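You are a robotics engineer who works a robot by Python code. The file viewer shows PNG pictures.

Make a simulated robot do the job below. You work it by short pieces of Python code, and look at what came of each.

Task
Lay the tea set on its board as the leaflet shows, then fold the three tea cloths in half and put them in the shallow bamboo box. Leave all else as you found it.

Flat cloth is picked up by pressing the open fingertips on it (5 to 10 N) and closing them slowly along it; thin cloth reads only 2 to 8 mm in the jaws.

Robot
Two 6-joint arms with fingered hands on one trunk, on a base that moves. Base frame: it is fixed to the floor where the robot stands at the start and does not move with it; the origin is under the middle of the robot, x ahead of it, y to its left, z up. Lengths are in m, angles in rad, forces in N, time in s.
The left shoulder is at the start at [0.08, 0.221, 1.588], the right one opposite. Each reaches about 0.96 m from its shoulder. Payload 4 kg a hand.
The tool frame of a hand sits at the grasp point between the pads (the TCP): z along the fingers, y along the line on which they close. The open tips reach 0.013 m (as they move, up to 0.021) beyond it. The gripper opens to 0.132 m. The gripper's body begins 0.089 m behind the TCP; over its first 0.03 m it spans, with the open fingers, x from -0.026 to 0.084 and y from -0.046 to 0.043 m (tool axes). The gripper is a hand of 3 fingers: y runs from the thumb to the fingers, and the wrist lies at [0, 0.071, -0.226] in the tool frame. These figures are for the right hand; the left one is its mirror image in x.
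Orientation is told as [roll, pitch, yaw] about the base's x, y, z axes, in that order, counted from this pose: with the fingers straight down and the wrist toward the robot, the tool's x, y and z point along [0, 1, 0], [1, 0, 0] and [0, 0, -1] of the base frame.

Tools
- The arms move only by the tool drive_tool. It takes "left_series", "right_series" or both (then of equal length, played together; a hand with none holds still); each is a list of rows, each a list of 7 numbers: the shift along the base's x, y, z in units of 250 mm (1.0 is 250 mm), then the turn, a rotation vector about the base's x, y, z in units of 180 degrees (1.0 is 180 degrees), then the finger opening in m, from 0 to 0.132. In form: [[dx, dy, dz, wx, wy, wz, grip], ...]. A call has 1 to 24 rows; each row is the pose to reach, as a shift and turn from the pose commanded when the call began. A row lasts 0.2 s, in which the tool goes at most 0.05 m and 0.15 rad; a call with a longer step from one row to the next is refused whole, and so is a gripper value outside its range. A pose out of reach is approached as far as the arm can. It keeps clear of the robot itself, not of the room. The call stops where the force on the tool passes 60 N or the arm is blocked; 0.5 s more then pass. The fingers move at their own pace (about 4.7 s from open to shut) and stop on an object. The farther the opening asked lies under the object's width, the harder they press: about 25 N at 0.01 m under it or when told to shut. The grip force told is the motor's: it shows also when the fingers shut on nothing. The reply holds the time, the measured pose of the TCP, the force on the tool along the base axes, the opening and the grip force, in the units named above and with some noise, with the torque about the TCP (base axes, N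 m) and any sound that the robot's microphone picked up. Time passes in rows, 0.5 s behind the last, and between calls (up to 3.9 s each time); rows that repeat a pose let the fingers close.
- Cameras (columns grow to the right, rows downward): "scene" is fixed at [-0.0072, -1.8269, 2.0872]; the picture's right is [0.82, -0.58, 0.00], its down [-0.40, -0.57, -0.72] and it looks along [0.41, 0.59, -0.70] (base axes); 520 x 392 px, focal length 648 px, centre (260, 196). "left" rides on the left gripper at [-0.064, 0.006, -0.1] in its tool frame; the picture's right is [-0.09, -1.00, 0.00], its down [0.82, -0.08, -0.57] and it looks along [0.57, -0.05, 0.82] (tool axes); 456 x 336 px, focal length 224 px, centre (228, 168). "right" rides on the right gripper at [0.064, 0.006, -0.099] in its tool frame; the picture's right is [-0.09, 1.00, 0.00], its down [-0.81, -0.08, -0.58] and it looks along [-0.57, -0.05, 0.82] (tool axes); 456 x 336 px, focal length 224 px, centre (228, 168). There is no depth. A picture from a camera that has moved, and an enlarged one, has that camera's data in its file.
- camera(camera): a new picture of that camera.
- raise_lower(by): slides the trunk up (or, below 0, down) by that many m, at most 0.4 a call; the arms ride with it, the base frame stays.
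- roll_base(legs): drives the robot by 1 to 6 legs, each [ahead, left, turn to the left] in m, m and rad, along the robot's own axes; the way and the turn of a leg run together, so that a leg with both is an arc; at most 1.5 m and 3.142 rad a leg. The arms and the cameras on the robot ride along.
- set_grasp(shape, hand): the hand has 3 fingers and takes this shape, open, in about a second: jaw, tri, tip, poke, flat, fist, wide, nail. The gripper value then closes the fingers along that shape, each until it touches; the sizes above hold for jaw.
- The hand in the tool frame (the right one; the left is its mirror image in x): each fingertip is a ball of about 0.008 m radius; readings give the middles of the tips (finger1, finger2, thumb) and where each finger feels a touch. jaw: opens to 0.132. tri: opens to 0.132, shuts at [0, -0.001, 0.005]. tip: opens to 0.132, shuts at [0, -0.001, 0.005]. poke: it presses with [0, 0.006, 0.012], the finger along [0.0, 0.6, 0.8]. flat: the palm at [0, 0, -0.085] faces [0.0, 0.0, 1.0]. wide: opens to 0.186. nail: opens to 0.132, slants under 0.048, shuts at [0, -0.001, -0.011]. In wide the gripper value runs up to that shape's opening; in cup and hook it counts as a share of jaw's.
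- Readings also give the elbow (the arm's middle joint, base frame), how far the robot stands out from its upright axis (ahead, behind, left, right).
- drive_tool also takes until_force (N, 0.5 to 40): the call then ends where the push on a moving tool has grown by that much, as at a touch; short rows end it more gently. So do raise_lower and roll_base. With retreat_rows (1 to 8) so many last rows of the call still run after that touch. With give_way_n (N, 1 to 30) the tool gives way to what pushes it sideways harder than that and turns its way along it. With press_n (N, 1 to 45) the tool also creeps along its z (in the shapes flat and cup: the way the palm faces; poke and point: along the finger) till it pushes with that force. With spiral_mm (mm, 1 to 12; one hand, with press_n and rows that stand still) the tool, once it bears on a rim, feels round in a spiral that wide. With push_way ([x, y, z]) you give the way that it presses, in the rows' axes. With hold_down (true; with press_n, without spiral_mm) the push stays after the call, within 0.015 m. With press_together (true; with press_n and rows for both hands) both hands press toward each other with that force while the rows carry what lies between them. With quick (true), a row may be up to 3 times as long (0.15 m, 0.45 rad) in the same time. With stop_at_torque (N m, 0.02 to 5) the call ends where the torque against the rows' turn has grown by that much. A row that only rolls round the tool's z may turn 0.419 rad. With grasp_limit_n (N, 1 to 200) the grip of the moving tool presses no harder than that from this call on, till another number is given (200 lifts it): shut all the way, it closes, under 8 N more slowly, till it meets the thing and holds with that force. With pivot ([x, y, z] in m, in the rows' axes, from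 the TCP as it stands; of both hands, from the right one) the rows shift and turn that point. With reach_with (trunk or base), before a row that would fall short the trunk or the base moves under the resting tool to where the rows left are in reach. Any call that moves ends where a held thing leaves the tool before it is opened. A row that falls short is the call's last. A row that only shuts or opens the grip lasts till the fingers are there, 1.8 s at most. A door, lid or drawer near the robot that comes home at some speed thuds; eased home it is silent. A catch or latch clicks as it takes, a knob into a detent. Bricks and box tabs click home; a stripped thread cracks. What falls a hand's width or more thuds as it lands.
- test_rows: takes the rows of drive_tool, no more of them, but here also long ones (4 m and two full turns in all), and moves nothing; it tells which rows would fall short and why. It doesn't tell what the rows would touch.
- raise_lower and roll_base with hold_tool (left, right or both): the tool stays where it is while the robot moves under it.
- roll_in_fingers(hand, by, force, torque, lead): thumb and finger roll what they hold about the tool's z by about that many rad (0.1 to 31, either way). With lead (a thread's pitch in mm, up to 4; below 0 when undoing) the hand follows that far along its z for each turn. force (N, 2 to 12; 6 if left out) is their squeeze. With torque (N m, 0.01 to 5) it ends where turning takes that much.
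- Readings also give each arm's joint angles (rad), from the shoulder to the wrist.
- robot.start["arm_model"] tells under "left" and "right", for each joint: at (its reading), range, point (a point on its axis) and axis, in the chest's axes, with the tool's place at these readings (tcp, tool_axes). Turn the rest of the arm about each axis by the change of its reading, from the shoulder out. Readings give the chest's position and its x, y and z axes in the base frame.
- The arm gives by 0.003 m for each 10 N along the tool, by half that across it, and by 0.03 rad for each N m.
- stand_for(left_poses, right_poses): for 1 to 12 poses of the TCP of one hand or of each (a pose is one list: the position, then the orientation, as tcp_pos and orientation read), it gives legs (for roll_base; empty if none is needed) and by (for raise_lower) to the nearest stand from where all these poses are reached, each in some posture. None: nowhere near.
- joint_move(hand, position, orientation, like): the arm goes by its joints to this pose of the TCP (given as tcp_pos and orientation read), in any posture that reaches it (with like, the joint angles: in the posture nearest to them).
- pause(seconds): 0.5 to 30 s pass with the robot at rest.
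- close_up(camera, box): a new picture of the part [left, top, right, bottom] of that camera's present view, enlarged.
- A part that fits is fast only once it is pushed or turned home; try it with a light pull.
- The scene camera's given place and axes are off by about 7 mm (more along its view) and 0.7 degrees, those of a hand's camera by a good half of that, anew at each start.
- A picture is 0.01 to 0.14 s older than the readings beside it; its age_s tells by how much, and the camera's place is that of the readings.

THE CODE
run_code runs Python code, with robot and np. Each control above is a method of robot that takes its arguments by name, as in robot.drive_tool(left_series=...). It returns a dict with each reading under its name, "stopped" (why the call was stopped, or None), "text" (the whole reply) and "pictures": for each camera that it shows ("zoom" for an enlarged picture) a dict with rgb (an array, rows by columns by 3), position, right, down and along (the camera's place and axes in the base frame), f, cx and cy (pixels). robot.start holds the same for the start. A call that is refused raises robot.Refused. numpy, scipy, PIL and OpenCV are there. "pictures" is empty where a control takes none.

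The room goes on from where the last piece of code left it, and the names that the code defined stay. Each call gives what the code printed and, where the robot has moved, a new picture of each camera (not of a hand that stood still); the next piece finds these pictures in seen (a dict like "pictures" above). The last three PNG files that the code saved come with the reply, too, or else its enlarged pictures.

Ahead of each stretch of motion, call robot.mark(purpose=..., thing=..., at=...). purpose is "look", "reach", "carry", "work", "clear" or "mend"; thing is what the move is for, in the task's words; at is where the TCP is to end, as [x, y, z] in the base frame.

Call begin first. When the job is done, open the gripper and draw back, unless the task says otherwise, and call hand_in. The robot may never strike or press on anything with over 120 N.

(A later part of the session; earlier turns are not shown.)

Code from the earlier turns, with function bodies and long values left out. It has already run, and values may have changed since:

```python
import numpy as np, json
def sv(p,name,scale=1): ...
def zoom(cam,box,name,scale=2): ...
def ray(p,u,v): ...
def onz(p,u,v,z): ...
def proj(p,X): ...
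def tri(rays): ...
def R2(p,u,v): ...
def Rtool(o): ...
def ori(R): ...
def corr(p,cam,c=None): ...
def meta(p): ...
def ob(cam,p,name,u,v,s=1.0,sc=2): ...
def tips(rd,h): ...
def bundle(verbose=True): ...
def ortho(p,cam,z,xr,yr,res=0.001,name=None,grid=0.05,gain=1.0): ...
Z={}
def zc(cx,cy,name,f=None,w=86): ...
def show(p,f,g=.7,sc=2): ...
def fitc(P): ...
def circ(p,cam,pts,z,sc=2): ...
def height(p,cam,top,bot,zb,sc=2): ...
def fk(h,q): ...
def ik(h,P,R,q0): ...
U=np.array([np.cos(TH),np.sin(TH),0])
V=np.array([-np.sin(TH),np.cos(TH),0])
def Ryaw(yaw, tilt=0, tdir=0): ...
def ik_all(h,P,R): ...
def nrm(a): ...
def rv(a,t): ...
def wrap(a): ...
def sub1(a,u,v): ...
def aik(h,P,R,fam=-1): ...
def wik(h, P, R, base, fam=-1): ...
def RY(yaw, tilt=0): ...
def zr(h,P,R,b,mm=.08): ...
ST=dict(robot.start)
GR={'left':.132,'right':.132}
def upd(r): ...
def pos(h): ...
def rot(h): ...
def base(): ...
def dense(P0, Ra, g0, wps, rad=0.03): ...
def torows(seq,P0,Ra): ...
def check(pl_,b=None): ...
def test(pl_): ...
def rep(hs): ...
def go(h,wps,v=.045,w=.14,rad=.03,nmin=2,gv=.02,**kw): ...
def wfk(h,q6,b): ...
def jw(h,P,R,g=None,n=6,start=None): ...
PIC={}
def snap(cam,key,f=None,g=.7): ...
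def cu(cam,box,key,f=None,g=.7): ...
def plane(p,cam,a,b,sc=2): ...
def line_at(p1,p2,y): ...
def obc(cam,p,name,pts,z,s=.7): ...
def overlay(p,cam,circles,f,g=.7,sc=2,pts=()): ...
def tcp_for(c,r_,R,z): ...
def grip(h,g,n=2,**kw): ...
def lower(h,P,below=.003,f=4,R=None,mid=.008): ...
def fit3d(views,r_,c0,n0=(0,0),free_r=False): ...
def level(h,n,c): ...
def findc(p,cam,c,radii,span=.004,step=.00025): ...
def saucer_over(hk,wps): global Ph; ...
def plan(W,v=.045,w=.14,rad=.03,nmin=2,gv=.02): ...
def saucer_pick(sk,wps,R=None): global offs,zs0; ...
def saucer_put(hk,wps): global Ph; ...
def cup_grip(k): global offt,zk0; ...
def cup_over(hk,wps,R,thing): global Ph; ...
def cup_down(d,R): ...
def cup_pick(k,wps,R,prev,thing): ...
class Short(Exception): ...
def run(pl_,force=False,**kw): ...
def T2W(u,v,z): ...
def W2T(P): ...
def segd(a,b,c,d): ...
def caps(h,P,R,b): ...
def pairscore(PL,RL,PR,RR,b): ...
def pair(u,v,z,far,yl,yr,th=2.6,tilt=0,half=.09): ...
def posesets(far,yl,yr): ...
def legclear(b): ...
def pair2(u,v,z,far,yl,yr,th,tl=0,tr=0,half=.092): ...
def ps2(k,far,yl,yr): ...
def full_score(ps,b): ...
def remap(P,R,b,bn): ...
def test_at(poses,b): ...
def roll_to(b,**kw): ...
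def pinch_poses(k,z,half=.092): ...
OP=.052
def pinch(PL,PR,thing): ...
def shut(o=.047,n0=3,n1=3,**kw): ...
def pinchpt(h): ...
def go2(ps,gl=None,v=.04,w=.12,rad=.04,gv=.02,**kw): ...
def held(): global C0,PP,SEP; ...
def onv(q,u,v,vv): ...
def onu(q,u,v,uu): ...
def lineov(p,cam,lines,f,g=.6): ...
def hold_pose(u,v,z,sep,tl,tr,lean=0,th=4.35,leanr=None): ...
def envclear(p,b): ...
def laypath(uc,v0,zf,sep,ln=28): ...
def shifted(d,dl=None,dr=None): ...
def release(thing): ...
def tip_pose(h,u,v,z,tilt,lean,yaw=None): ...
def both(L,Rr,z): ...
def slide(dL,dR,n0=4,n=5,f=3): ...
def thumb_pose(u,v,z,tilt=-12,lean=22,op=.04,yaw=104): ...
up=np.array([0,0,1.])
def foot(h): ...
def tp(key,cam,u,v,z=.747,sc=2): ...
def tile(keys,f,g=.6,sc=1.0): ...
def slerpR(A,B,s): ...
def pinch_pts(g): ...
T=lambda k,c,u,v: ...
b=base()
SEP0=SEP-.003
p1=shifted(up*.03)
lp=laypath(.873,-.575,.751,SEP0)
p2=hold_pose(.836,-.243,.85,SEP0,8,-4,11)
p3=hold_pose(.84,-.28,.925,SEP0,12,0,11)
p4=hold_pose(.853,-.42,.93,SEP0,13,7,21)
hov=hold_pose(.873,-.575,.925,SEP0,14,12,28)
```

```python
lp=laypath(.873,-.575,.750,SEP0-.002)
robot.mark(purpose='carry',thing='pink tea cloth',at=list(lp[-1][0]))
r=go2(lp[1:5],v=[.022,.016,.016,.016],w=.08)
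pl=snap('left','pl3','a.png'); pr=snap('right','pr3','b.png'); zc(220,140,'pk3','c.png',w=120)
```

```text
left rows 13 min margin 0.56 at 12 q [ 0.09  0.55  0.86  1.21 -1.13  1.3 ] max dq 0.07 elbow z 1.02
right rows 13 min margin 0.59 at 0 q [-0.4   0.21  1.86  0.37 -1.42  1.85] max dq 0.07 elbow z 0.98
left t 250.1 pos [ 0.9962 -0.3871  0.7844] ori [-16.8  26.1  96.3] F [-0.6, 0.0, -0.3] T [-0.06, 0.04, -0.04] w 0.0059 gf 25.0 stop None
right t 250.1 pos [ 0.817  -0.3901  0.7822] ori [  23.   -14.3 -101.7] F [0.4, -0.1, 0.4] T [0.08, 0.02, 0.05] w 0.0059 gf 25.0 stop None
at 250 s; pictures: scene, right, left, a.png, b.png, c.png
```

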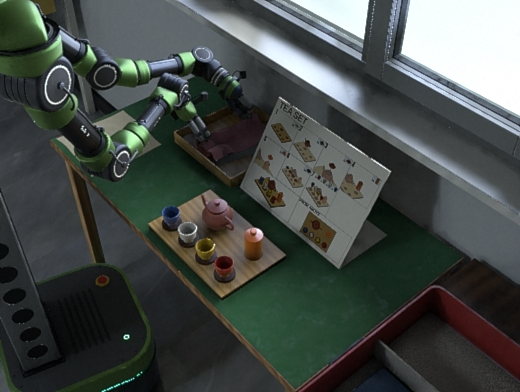

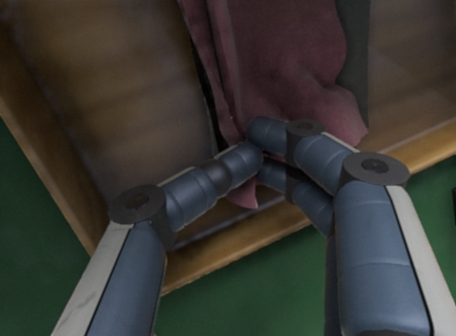

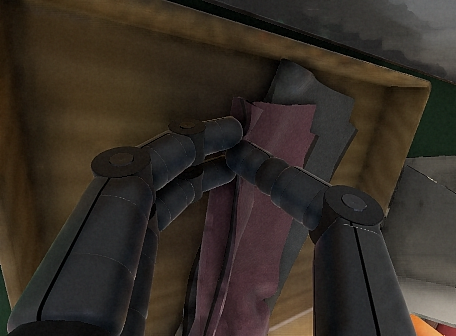

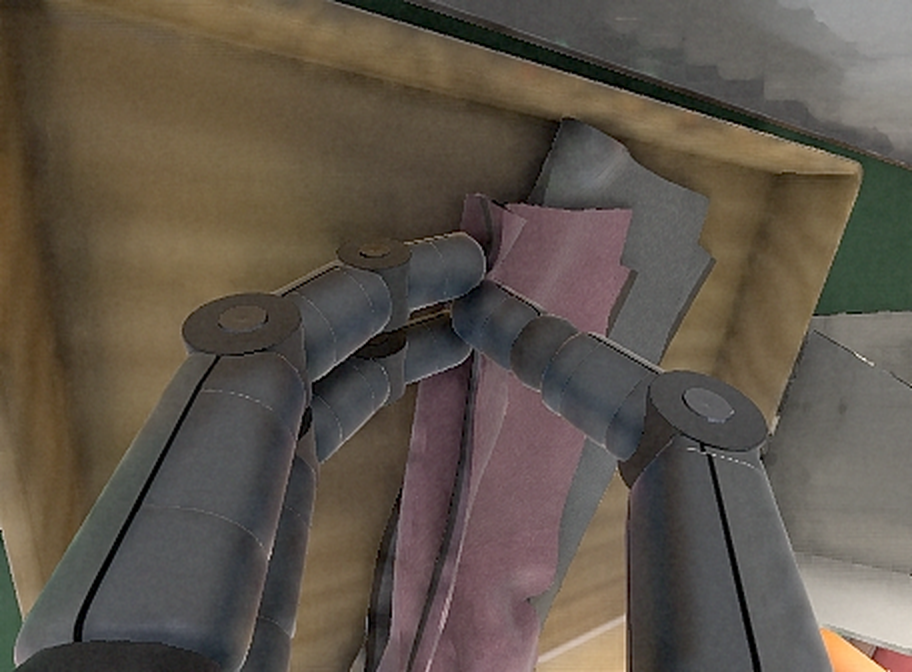

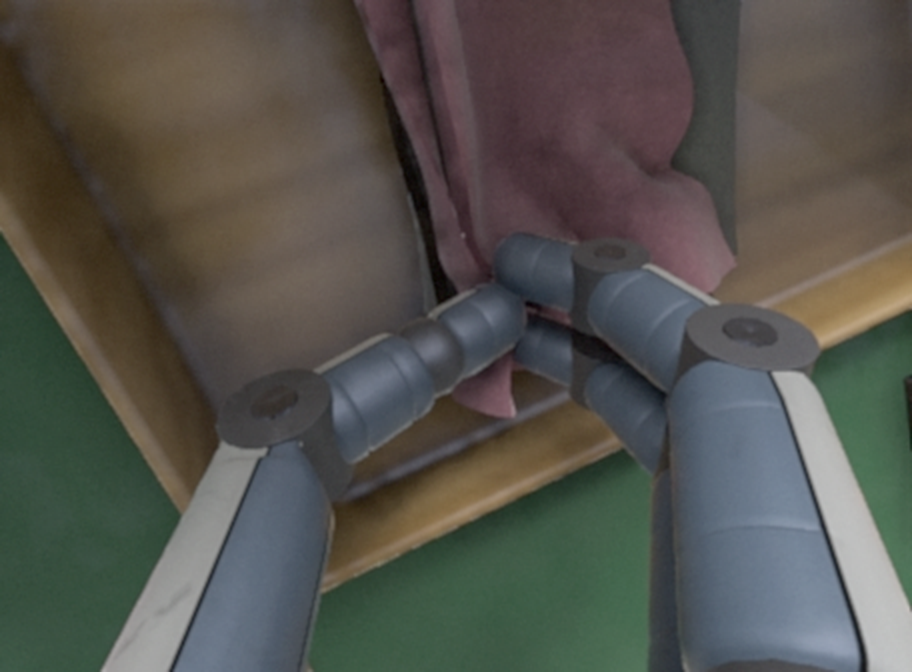

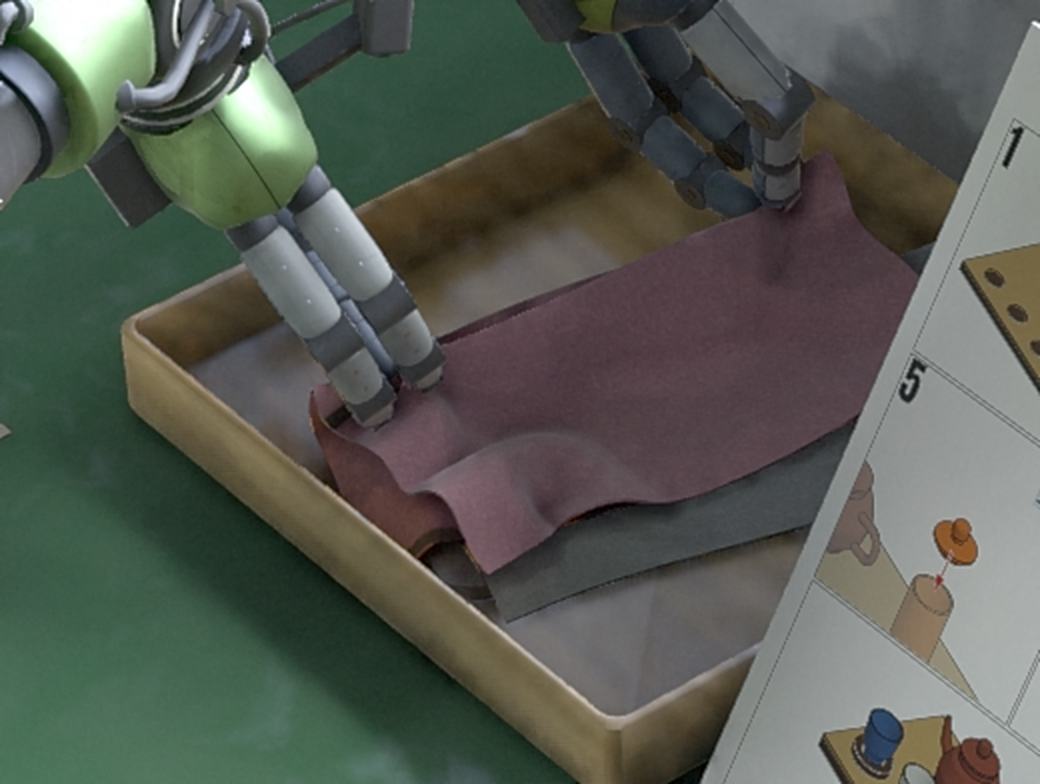

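```python
print('topFar',tp('pl3','left',631,210,.757),'botFar',tp('pl3','left',637,272,.753))
r=go2([lp[5]],v=.012,w=.06)
pl=snap('left','pl4','a.png'); pr=snap('right','pr4','b.png'); zc(220,140,'pk4','c.png',w=120)
```

```text
topFar [ 0.9953 -0.5499  0.757 ] botFar [ 0.9706 -0.5664  0.753 ]
left rows 4 min margin 0.41 at 3 q [ 0.13  0.61  0.71  1.25 -1.17  1.24] max dq 0.05 elbow z 1.04
right rows 4 min margin 0.87 at 0 q [-0.68  0.36  1.32  0.16 -1.14  2.08] max dq 0.05 elbow z 1.00
left t 251.5 pos [ 0.9946 -0.3678  0.7679] ori [-13.1  26.3  97.5] F [-0.1, -0.2, -0.1] T [-0.04, 0.02, -0.02] w 0.0059 gf 25.0 stop None
right t 251.5 pos [ 0.8162 -0.3719  0.7652] ori [  19.8  -15.9 -101.4] F [-0.2, -0.1, 0.5] T [0.05, -0.04, 0.04] w 0.0059 gf 24.6 stop None
at 252 s; pictures: scene, right, left, a.png, b.png, c.png
```

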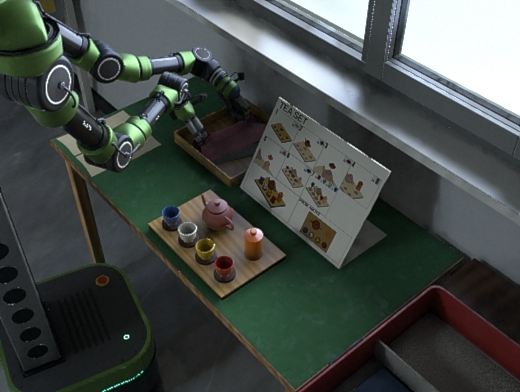

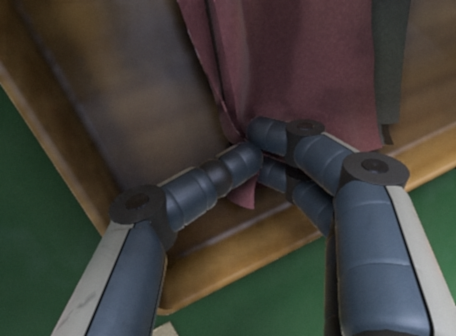

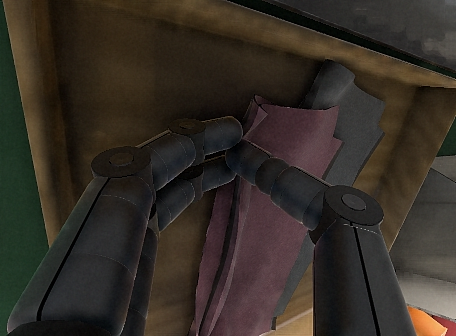

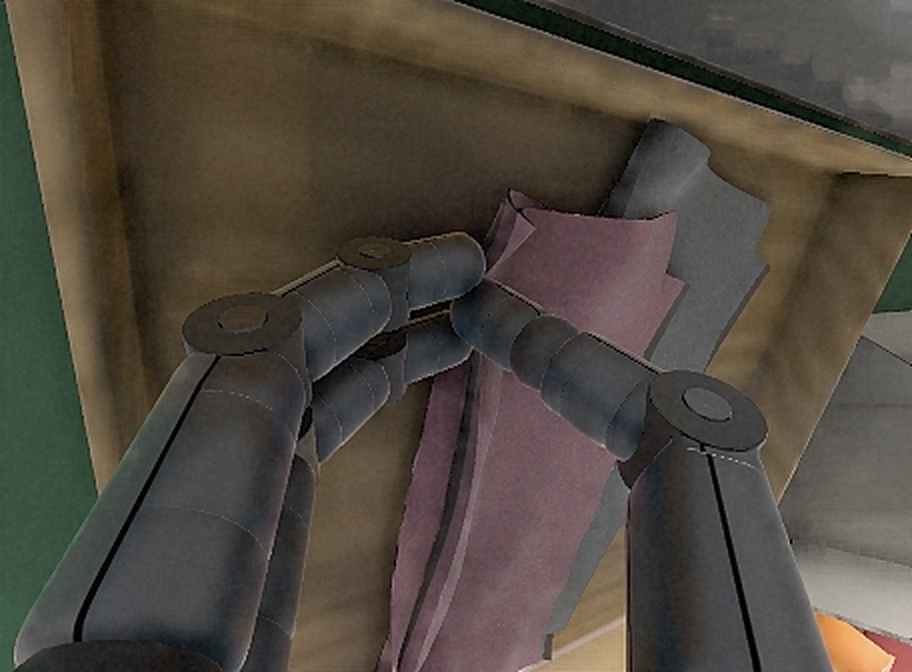

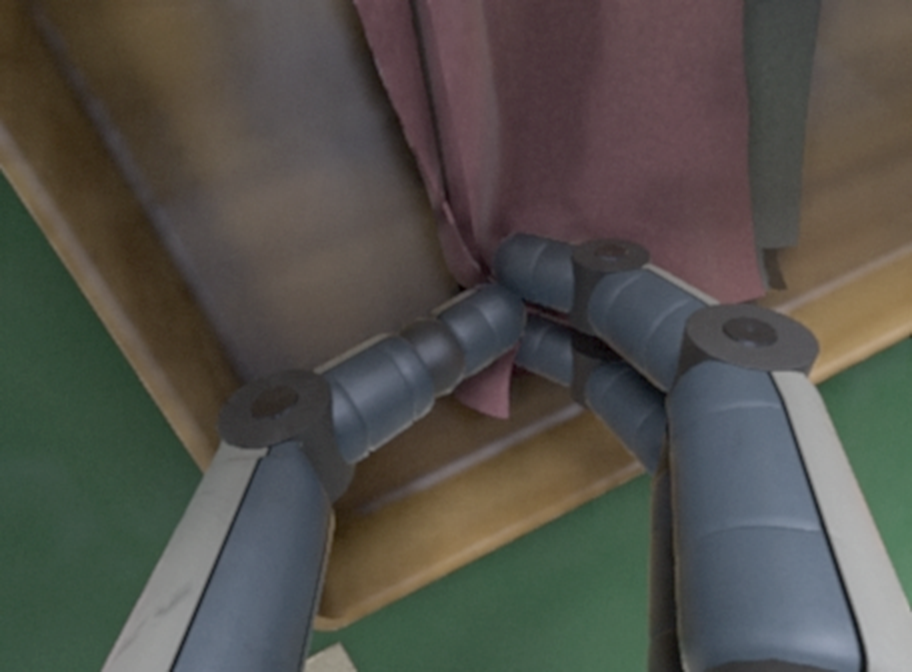

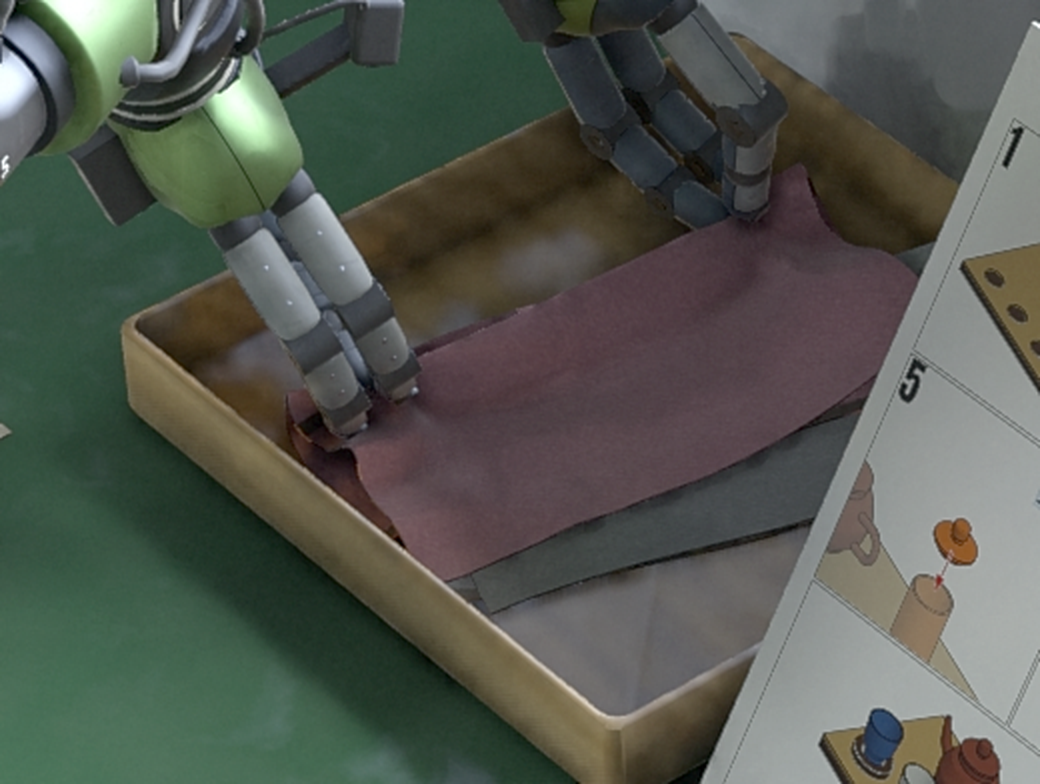

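```python
gb=pinch_poses('beige',.7575)
q1=shifted(V*.002+up*.008); q2=shifted(V*.012+up*.03)
q3=shifted(V*.03-U*.055+up*.105,slerpR(rot('left'),gb[1],.25),slerpR(rot('right'),gb[3],.25))
for w in (q1,q2,q3): print(envclear(w,base()))
robot.mark(purpose='clear',thing='pink tea cloth',at=list(q3[0]))
r=go2([q1,q2,q3],[.028,.04,OP],v=[.01,.012,.035],gv=.0055,rad=.015)
pl=snap('left','pl5','a.png'); pr=snap('right','pr5','b.png'); zc(220,140,'pk5','c.png',w=120)
```

```text
({'left': array([0.468, 0.045, 0.236, 0.013]), 'right': array([0.862, 0.197, 0.214, 0.014])}, np.float64(0.043))
({'left': array([0.587, 0.045, 0.24 , 0.03 ]), 'right': array([0.808, 0.191, 0.225, 0.036])}, np.float64(0.04))
({'left': array([0.58 , 0.052, 0.227, 0.112]), 'right': array([0.534, 0.233, 0.263, 0.117])}, np.float64(0.023))
left rows 12 min margin 0.42 at 0 q [ 0.13  0.61  0.72  1.24 -1.17  1.25] max dq 0.18 elbow z 1.01
right rows 12 min margin 0.53 at 11 q [-0.75  0.36  1.61  0.21 -1.47  2.25] max dq 0.12 elbow z 1.00
left t 254.6 pos [ 0.9373 -0.342   0.8726] ori [-9.2 20.1 99.6] F [0.1, 0.0, -0.4] T [-0.05, 0.0, -0.03] w 0.0518 gf 0.0 stop None
right t 254.6 pos [ 0.7593 -0.3463  0.8702] ori [ 14.4 -12.4 -99.6] F [-0.1, -0.2, -0.1] T [0.06, 0.02, 0.01] w 0.0518 gf 0.0 stop None
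at 255 s; pictures: scene, right, left, a.png, b.png, c.png
```

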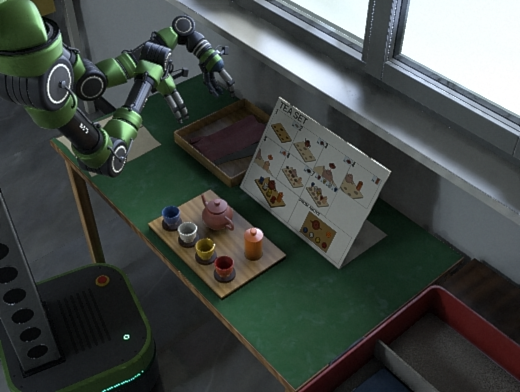

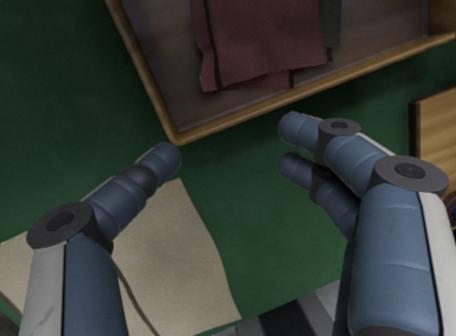

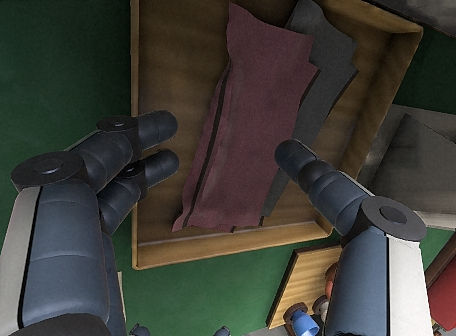

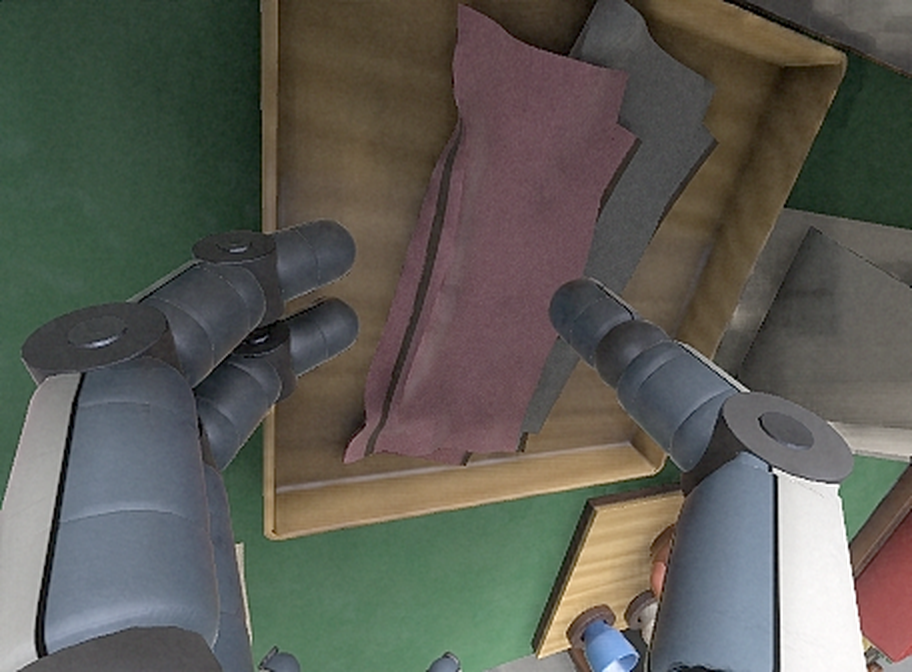

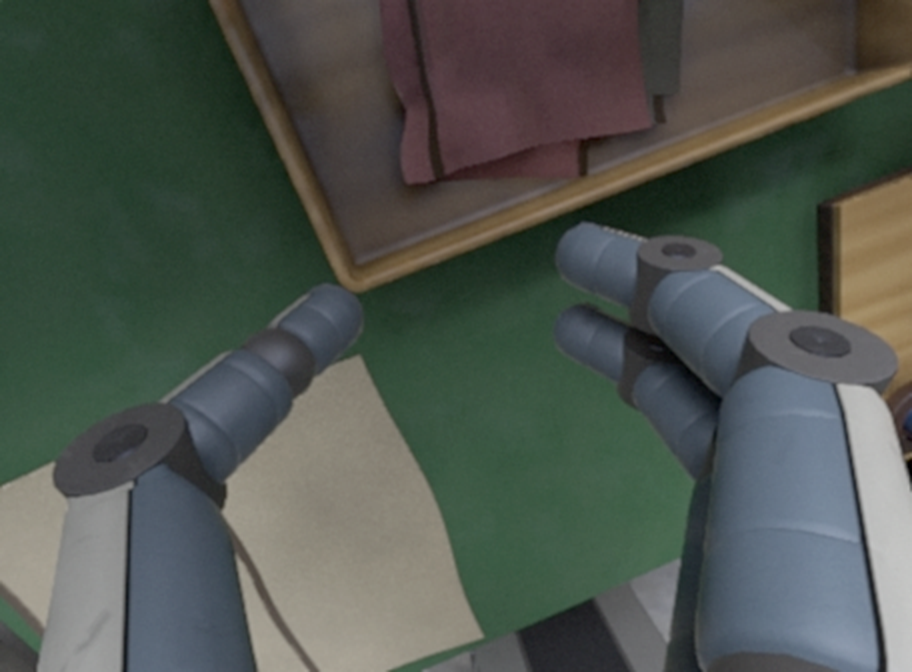

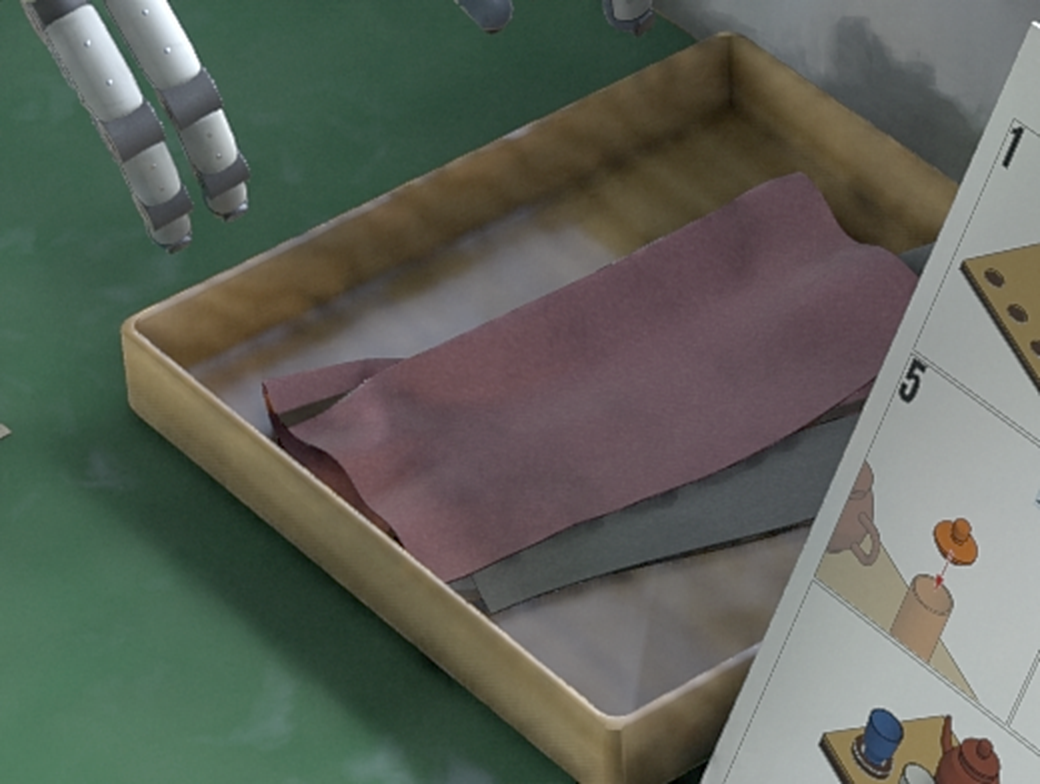

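```python
def tri2(k1,c1,p1,k2,c2,p2,s1=2,s2=2):
    o1,d1=ray(corr((PIC if k1 in PIC else Z)[k1],c1),p1[0]/s1,p1[1]/s1); o2,d2=ray(corr((PIC if k2 in PIC else Z)[k2],c2),p2[0]/s2,p2[1]/s2)
    d1=d1/np.linalg.norm(d1); d2=d2/np.linalg.norm(d2)
    t=np.linalg.lstsq(np.c_[d1,-d2],o2-o1,rcond=None)[0]; A=o1+d1*t[0];B=o2+d2*t[1]; return W2T((A+B)/2).round(4),round(np.linalg.norm(A-B),4)
print('pink topFar',tri2('pl5','left',(628,70),'pl4','left',(677,212)),tp('pl5','left',628,70,.758))
print('pink botFar',tri2('pl5','left',(641,141),'pl4','left',(686,283)),tp('pl5','left',641,141,.753))
print('pink topNear',tp('pr5','right',654,126,.753),tp('pl5','left',517,452,.753),'botNear',tp('pr5','right',586,176,.751),tp('pl5','left',466,465,.751))
print('grey topFar',tp('pl5','left',715,86,.749),'botFar',tp('pl5','left',718,143,.747),'topNear',tp('pr5','right',680,92,.749),'botNear',tp('pr5','right',665,122,.747))
print('fold near',tri2('pl5','left',(345,461),'pr5','right',(407,183)),'fold far',tp('pl5','left',459,4,.765))
ortho(PIC['pl5'],'left',.753,(.72,1.10),(-.62,-.28),res=.0005,name='a.png',grid=.05,gain=1.6)
```

```text
pink topFar (array([ 0.9952, -0.5416,  0.7517]), np.float64(0.0012)) [ 0.9945 -0.5371  0.758 ]
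pink botFar (array([ 0.9653, -0.5715,  0.7443]), np.float64(0.0002)) [ 0.9648 -0.5637  0.753 ]
pink topNear [ 0.7439 -0.5404  0.753 ] [ 0.7457 -0.5398  0.753 ] botNear [ 0.7324 -0.5007  0.751 ] [ 0.7377 -0.5004  0.751 ]
grey topFar [ 1.001 -0.608  0.749] botFar [ 0.9733 -0.6295  0.747 ] topNear [ 0.7545 -0.5596  0.749 ] botNear [ 0.7431 -0.5505  0.747 ]
fold near (array([ 0.7605, -0.4118,  0.7578]), np.float64(0.0005)) fold far [ 0.9981 -0.4403  0.765 ]
at 255 s; pictures: a.png
```

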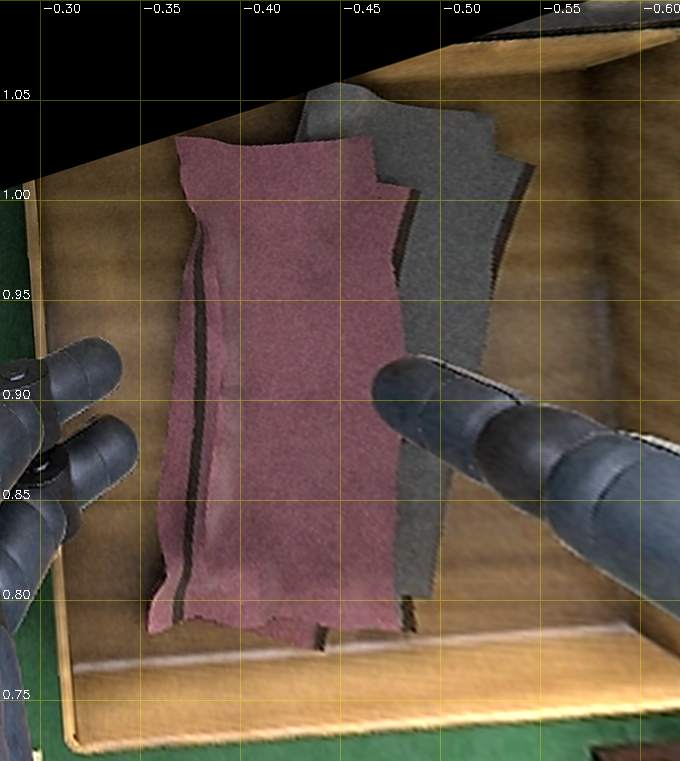

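```python
b=base()
cu('left',[270,10,390,130],'pl5a','a.png',g=.55)
cu('right',[230,10,370,110],'pr5a','b.png',g=.55)
for ln in (20,24,26):
  for tl in (-12,-18):
   for yl in (90,95):
    L0=thumb_pose(.952,-.552,.76,tl,ln,.08,yl); L1=thumb_pose(.985,-.538,.76,tl,ln,.08,yl)
    Rr=tip_pose('right',.775,-.529,.76,-12,18,-85)
    o0=envclear((L0[0],L0[1],*Rr),b); o1=envclear((L1[0],L1[1],*Rr),b)
    print(ln,tl,yl,o0[0]['left'],o1[0]['left'],o0[0]['right'],o0[1],o1[1],L0[2][:2,2].round(3))
```

```text
20 -12 90 [0.539 0.062 0.102 0.075] [0.305 0.035 0.127 0.045] [0.634 0.202 0.085 0.026] 0.026 0.06 [0.017 0.024]
20 -12 95 [0.592 0.066 0.101 0.076] [0.387 0.04  0.126 0.046] [0.634 0.202 0.085 0.026] 0.021 0.055 [0.014 0.022]
20 -18 90 [0.482 0.061 0.088 0.075] [0.221 0.036 0.112 0.045] [0.634 0.202 0.085 0.026] 0.024 0.057 [0.026 0.034]
20 -18 95 [0.539 0.064 0.087 0.075] [0.32  0.041 0.111 0.045] [0.634 0.202 0.085 0.026] 0.018 0.051 [0.023 0.031]
24 -12 90 [0.622 0.067 0.1   0.078] [0.431 0.045 0.124 0.048] [0.634 0.202 0.085 0.026] 0.015 0.05 [0.016 0.025]
24 -12 95 [0.663 0.071 0.099 0.078] [0.488 0.049 0.123 0.048] [0.634 0.202 0.085 0.026] 0.01 0.045 [0.012 0.022]
24 -18 90 [0.573 0.066 0.086 0.078] [0.372 0.045 0.109 0.047] [0.634 0.202 0.085 0.026] 0.013 0.045 [0.025 0.034]
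24 -18 95 [0.617 0.07  0.085 0.078] [0.436 0.05  0.108 0.047] [0.634 0.202 0.085 0.026] 0.007 0.039 [0.021 0.031]
26 -12 90 [0.656 0.07  0.099 0.079] [0.479 0.049 0.123 0.049] [0.634 0.202 0.085 0.026] 0.01 0.045 [0.015 0.025]
26 -12 95 [0.693 0.074 0.098 0.08 ] [0.529 0.054 0.122 0.049] [0.634 0.202 0.085 0.026] 0.005 0.039 [0.011 0.022]
26 -18 90 [0.61  0.069 0.085 0.079] [0.427 0.05  0.108 0.048] [0.634 0.202 0.085 0.026] 0.007 0.039 [0.024 0.034]
26 -18 95 [0.649 0.073 0.084 0.079] [0.481 0.053 0.107 0.049] [0.634 0.202 0.085 0.026] 0.001 0.033 [0.02  0.031]
at 255 s; pictures: a.png, b.png
```

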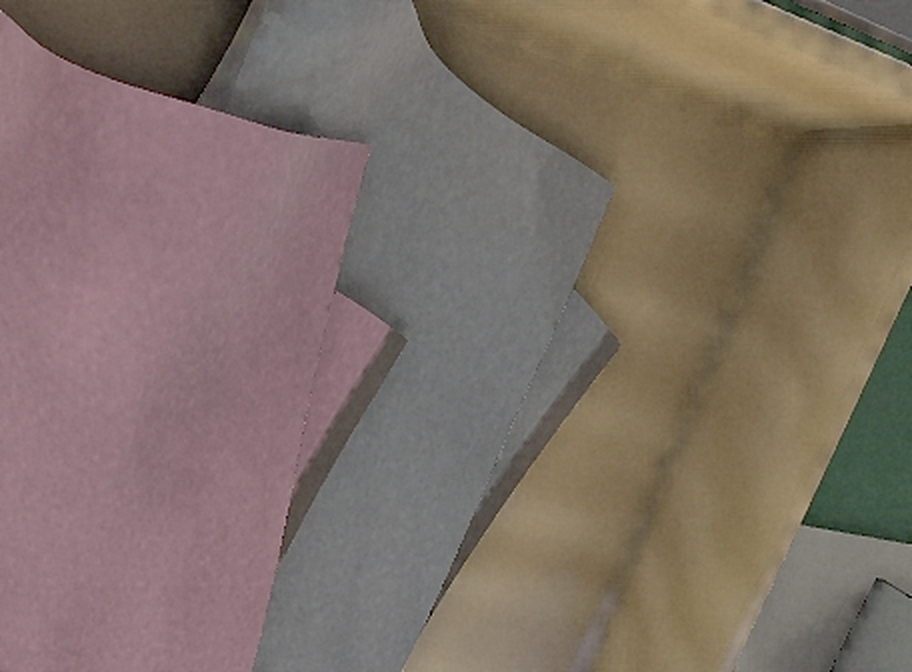

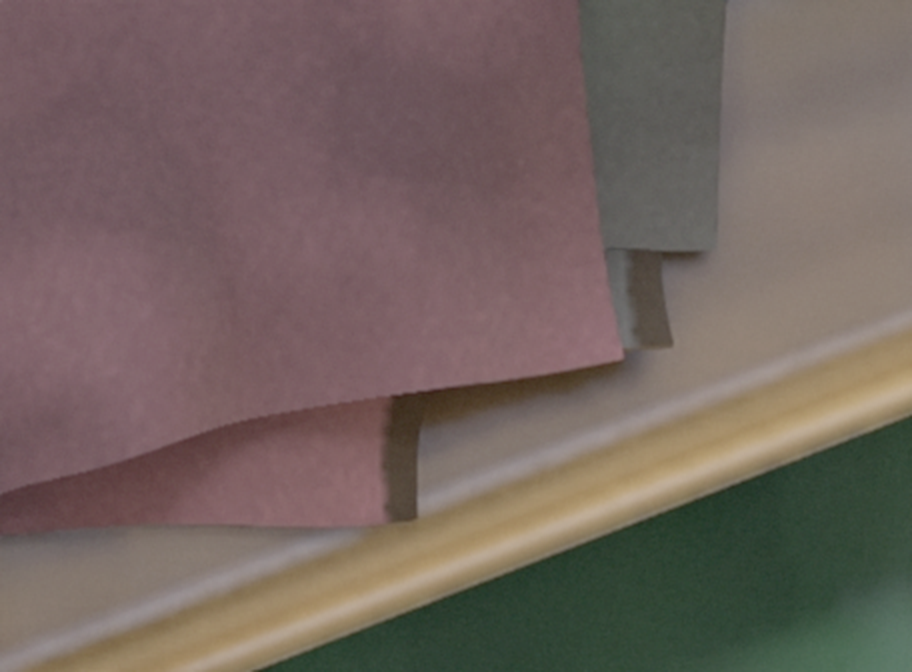

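```python
def tz(key,cam,u,v,z):
    p=PIC[key]; h,w=np.asarray(p['rgb']).shape[:2]; return np.round(W2T(onz(corr(p,cam),u*w/912,v*h/672,z)),4)[:2]
for z in (.748,.751,.754):
    print(z,'pink topFar',tz('pl5a','left',369,144,z),'botFar',tz('pl5a','left',407,340,z),'cross',tz('pl5a','left',337,290,z),'apex',tz('pl5a','left',281,560,z))
print('grey',tz('pl5a','left',613,183,.748),tz('pl5a','left',619,343,.747))
for z in (.748,.751,.754):
    print(z,'pink topNear',tz('pr5a','right',623,359,z),'botNear',tz('pr5a','right',417,519,z),'cross',tz('pr5a','right',425,392,z))
print('grey',tz('pr5a','right',713,250,.748),tz('pr5a','right',672,346,.747))
```

```text
0.748 pink topFar [ 0.996  -0.5459] botFar [ 0.9651 -0.5694] cross [ 0.971  -0.5483] apex [ 0.9182 -0.5542]
0.751 pink topFar [ 0.9954 -0.5435] botFar [ 0.9649 -0.5667] cross [ 0.9708 -0.5458] apex [ 0.9187 -0.5517]
0.754 pink topFar [ 0.9948 -0.5411] botFar [ 0.9647 -0.564 ] cross [ 0.9705 -0.5434] apex [ 0.9191 -0.5492]
grey [ 1.0016 -0.6097] [ 0.9736 -0.6295]
0.748 pink topNear [ 0.7433 -0.542 ] botNear [ 0.7314 -0.5031] cross [ 0.7494 -0.5087]
0.751 pink topNear [ 0.7436 -0.5401] botNear [ 0.7319 -0.5017] cross [ 0.7497 -0.5072]
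0.754 pink topNear [ 0.744  -0.5382] botNear [ 0.7324 -0.5003] cross [ 0.7499 -0.5058]
grey [ 0.7539 -0.5595] [ 0.7423 -0.5512]
at 255 s; pictures: none, as the robot has not moved
```

```python
L0=thumb_pose(.955,-.5555,.764,-16,21,.08,92); Rr=tip_pose('right',.772,-.532,.764,-12,18,-85)
robot.mark(purpose='mend',thing='pink tea cloth',at=list(L0[0]))
hi=(L0[0]+up*.05+V*.015-U*.005,L0[1],Rr[0]+up*.055+V*.015,Rr[1]); lo=(L0[0],L0[1],Rr[0],Rr[1])
mid=tuple([(pos('left')+hi[0])/2,slerpR(rot('left'),hi[1],.5),(pos('right')+hi[2])/2,slerpR(rot('right'),hi[3],.5)])
print(envclear(mid,b),envclear(hi,b),envclear(lo,b))
p=plan({'left':[(hi[0],hi[1],.08),(lo[0],lo[1],.08)],'right':[(hi[2],hi[3],.012),(lo[2],lo[3],.012)]},[.035,.016],.12,.03,2,.008); check(p); r=run(p)
for h in ('left','right'): print(h,np.round([W2T(t) for t in tips(ST,h)],4))
pl=snap('left','pl6'); pr=snap('right','pr6')
def foot(h,z=.75):
    t=np.array(tips(ST,h)); t=t[t[:,2].argmin()].copy(); t[2]=z; return t
overlay(pl,'left',[],'a.png',pts=[foot('left')]); overlay(pr,'right',[],'b.png',pts=[foot('right')])
```

```text
({'left': array([0.67 , 0.042, 0.171, 0.11 ]), 'right': array([0.591, 0.214, 0.191, 0.102])}, np.float64(0.036)) ({'left': array([0.787, 0.035, 0.095, 0.107]), 'right': array([0.546, 0.193, 0.119, 0.077])}, np.float64(0.019)) ({'left': array([0.535, 0.059, 0.089, 0.074]), 'right': array([0.62 , 0.203, 0.088, 0.027])}, np.float64(0.025))
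left rows 10 min margin 0.54 at 9 q [-0.25  0.66  0.84  0.26 -1.03  1.85] max dq 0.13 elbow z 1.01
right rows 10 min margin 0.55 at 0 q [-0.71  0.34  1.62  0.28 -1.46  2.19] max dq 0.14 elbow z 0.99
left t 257.9 pos [ 0.9865 -0.4369  0.7812] ori [-21.2 -16.1  98.2] F [-0.6, -0.9, 0.9] T [0.1, 0.01, 0.09] w 0.079 gf 0.0 stop None
right t 257.9 pos [ 0.8176 -0.4576  0.7743] ori [ 18.8  11.6 -81.3] F [-1.4, -0.1, 0.1] T [0.0, -0.2, -0.07] w 0.013 gf 0.1 stop None
left [[ 0.9602 -0.4645  0.7945]
 [ 0.9377 -0.4628  0.7858]
 [ 0.9542 -0.557   0.7644]]
right [[ 0.7939 -0.5303  0.7705]
 [ 0.7715 -0.5308  0.7624]
 [ 0.7807 -0.503   0.7741]]
at 258 s; pictures: scene, right, left, a.png, b.png
```

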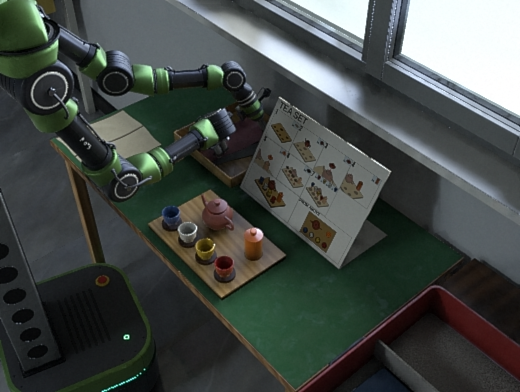

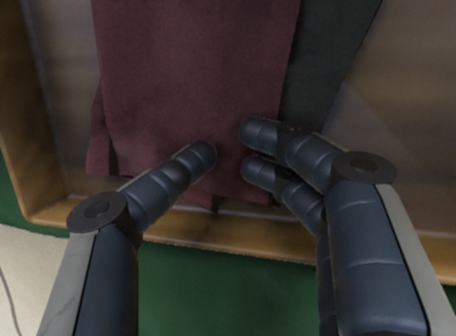

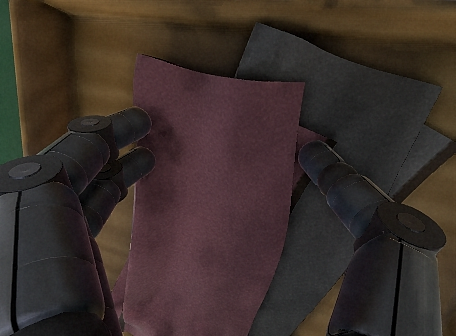

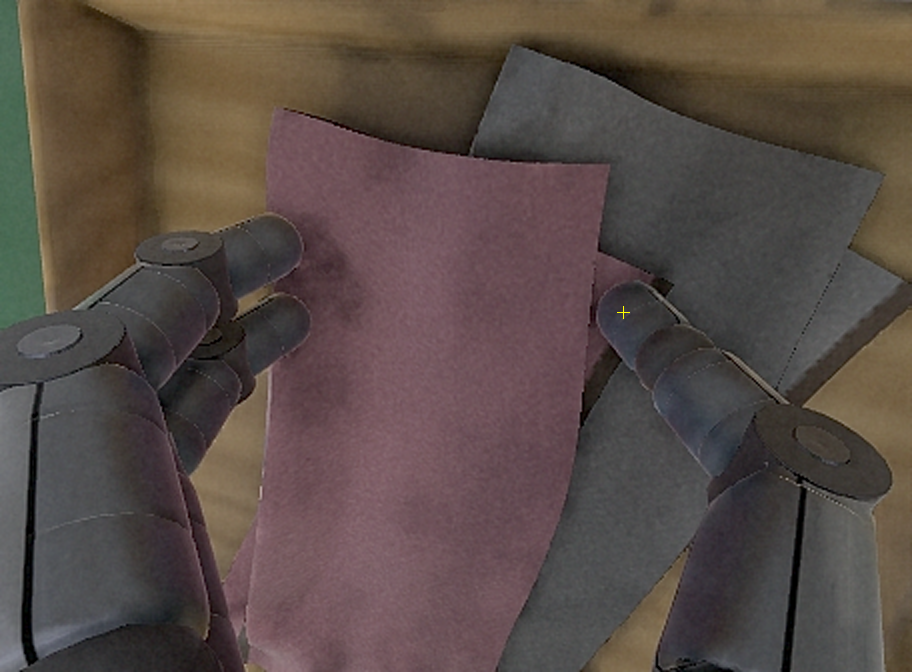

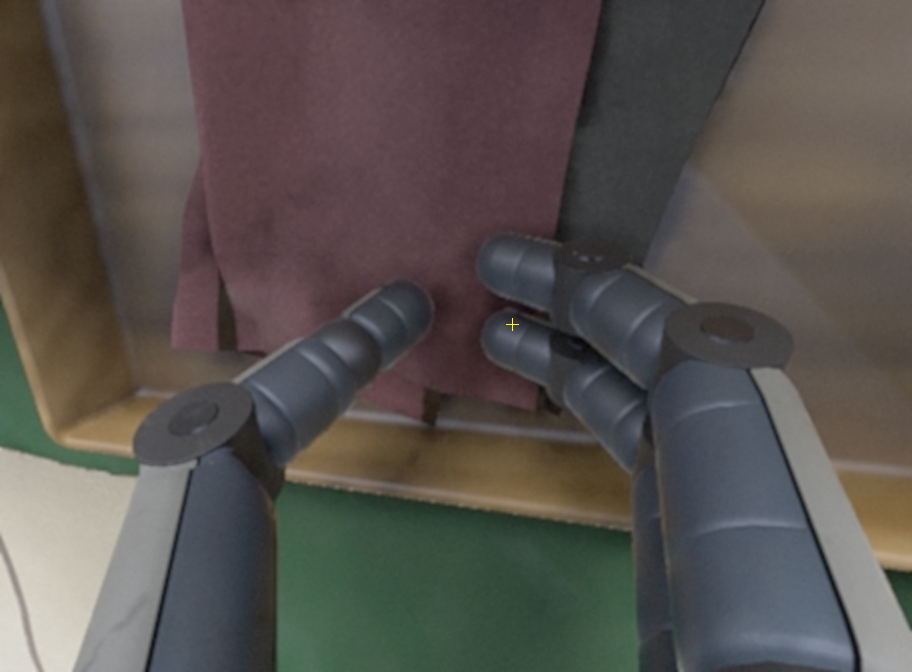

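```python
robot.mark(purpose='mend',thing='pink tea cloth',at=list(pos('left')+U*.03+V*.009))
r=upd(robot.drive_tool(right_series=[[0,0,0,0,0,0,GR['right']]]*6,press_n=8,hold_down=True,push_way=[0,0,-1])); rep(['right'])
r=slide((.030,.009),None,n0=5,n=8,f=6)
print([l for l in r['text'].split('\n') if any(w in l for w in('touch','press','push','mean','short'))])
for h in ('left','right'): print(h,np.round([W2T(t) for t in tips(ST,h)],4))
pl=snap('left','pl7','a.png'); pr=snap('right','pr7','b.png')
```

```text
right t 259.8 pos [ 0.8185 -0.4582  0.7657] ori [ 18.9  11.5 -81.3] F [-2.2, -1.8, 8.1] T [-0.08, -0.07, -0.04] w 0.0127 gf 0.1 stop None
left t 263.0 pos [ 1.0141 -0.4268  0.773 ] ori [-21.  -15.5  97.7] F [-6.5, -1.9, 6.3] T [-0.19, 0.07, -0.22] w 0.0787 gf 0.0 stop None
right t 263.0 pos [ 0.8194 -0.4573  0.7681] ori [ 19.2  11.6 -81.2] F [1.8, 1.1, 8.0] T [-0.03, -0.17, 0.0] w 0.013 gf 0.0 stop None
['left_touch: [-, -, [0.0047, -0.0538, 0.0138]]', 'right_still pressing with: 8']
left [[ 0.9889 -0.4565  0.7858]
 [ 0.9664 -0.4547  0.7771]
 [ 0.982  -0.5492  0.7567]]
right [[ 0.7958 -0.5301  0.7643]
 [ 0.774  -0.5311  0.7561]
 [ 0.7825 -0.5028  0.7679]]
at 263 s; pictures: scene, right, left, a.png, b.png
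```

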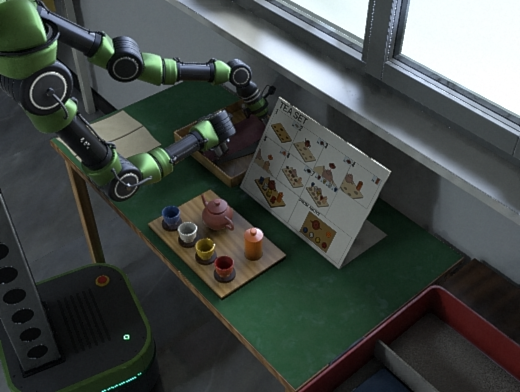

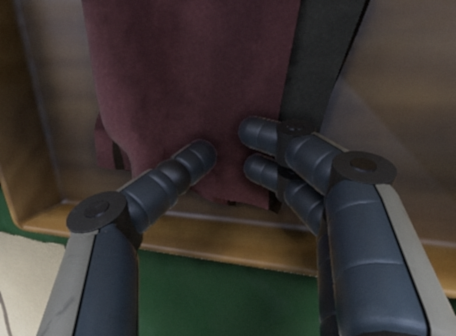

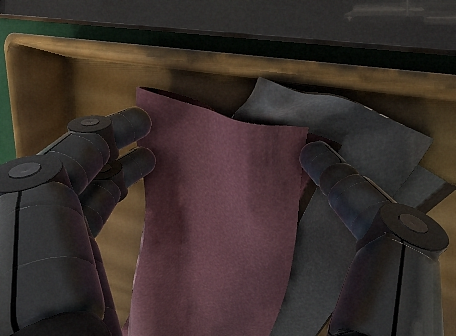

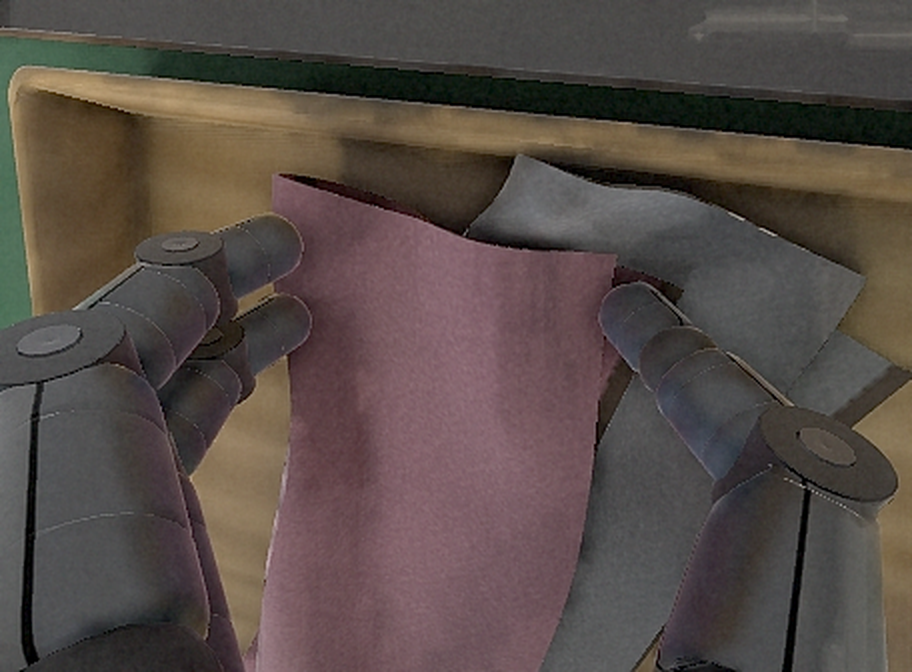

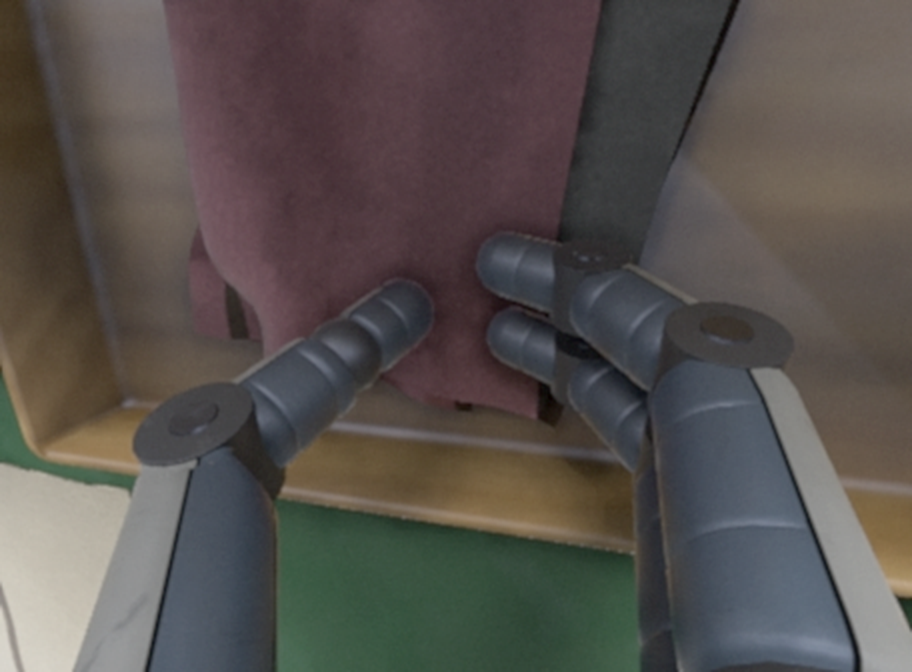

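```python
w1=shifted(up*.03-U*.003)
w2=(T2W(.915,-.47,.872),slerpR(rot('left'),gb[1],.4),T2W(.728,-.47,.872),slerpR(rot('right'),gb[3],.4))
print(envclear(w1,base()),envclear(w2,base()))
robot.mark(purpose='clear',thing='pink tea cloth',at=list(w2[0]))
p=plan({'left':[(w1[0],w1[1],.08),(w2[0],w2[1],OP)],'right':[(w1[2],w1[3],.012),(w2[2],w2[3],OP)]},[.02,.035],.12,.02,2,.008); check(p); r=run(p)
pl=snap('left','pl8','a.png'); pr=snap('right','pr8','b.png'); zc(220,140,'pk8','c.png',w=120)
```

```text
({'left': array([0.461, 0.026, 0.1  , 0.066]), 'right': array([0.591, 0.2  , 0.101, 0.045])}, np.float64(0.053)) ({'left': array([0.561, 0.047, 0.131, 0.147]), 'right': array([0.472, 0.233, 0.184, 0.122])}, np.float64(0.035))
left rows 8 min margin 0.34 at 0 q [-0.21  0.77  0.64  0.3  -0.96  1.78] max dq 0.15 elbow z 1.04
right rows 8 min margin 0.47 at 7 q [-0.43  0.24  1.73  0.75 -1.54  1.9 ] max dq 0.09 elbow z 0.98
left t 265.3 pos [ 0.9493 -0.397   0.8703] ori [-13.   -9.5  99.6] F [0.0, -1.4, -0.3] T [0.22, 0.04, 0.08] w 0.0515 gf 0.0 stop None
right t 265.3 pos [ 0.7605 -0.4135  0.8675] ori [ 10.6   7.4 -88.2] F [-0.4, 0.0, -0.5] T [0.02, -0.08, -0.01] w 0.0518 gf 0.0 stop None
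at 265 s; pictures: scene, right, left, a.png, b.png, c.png
```

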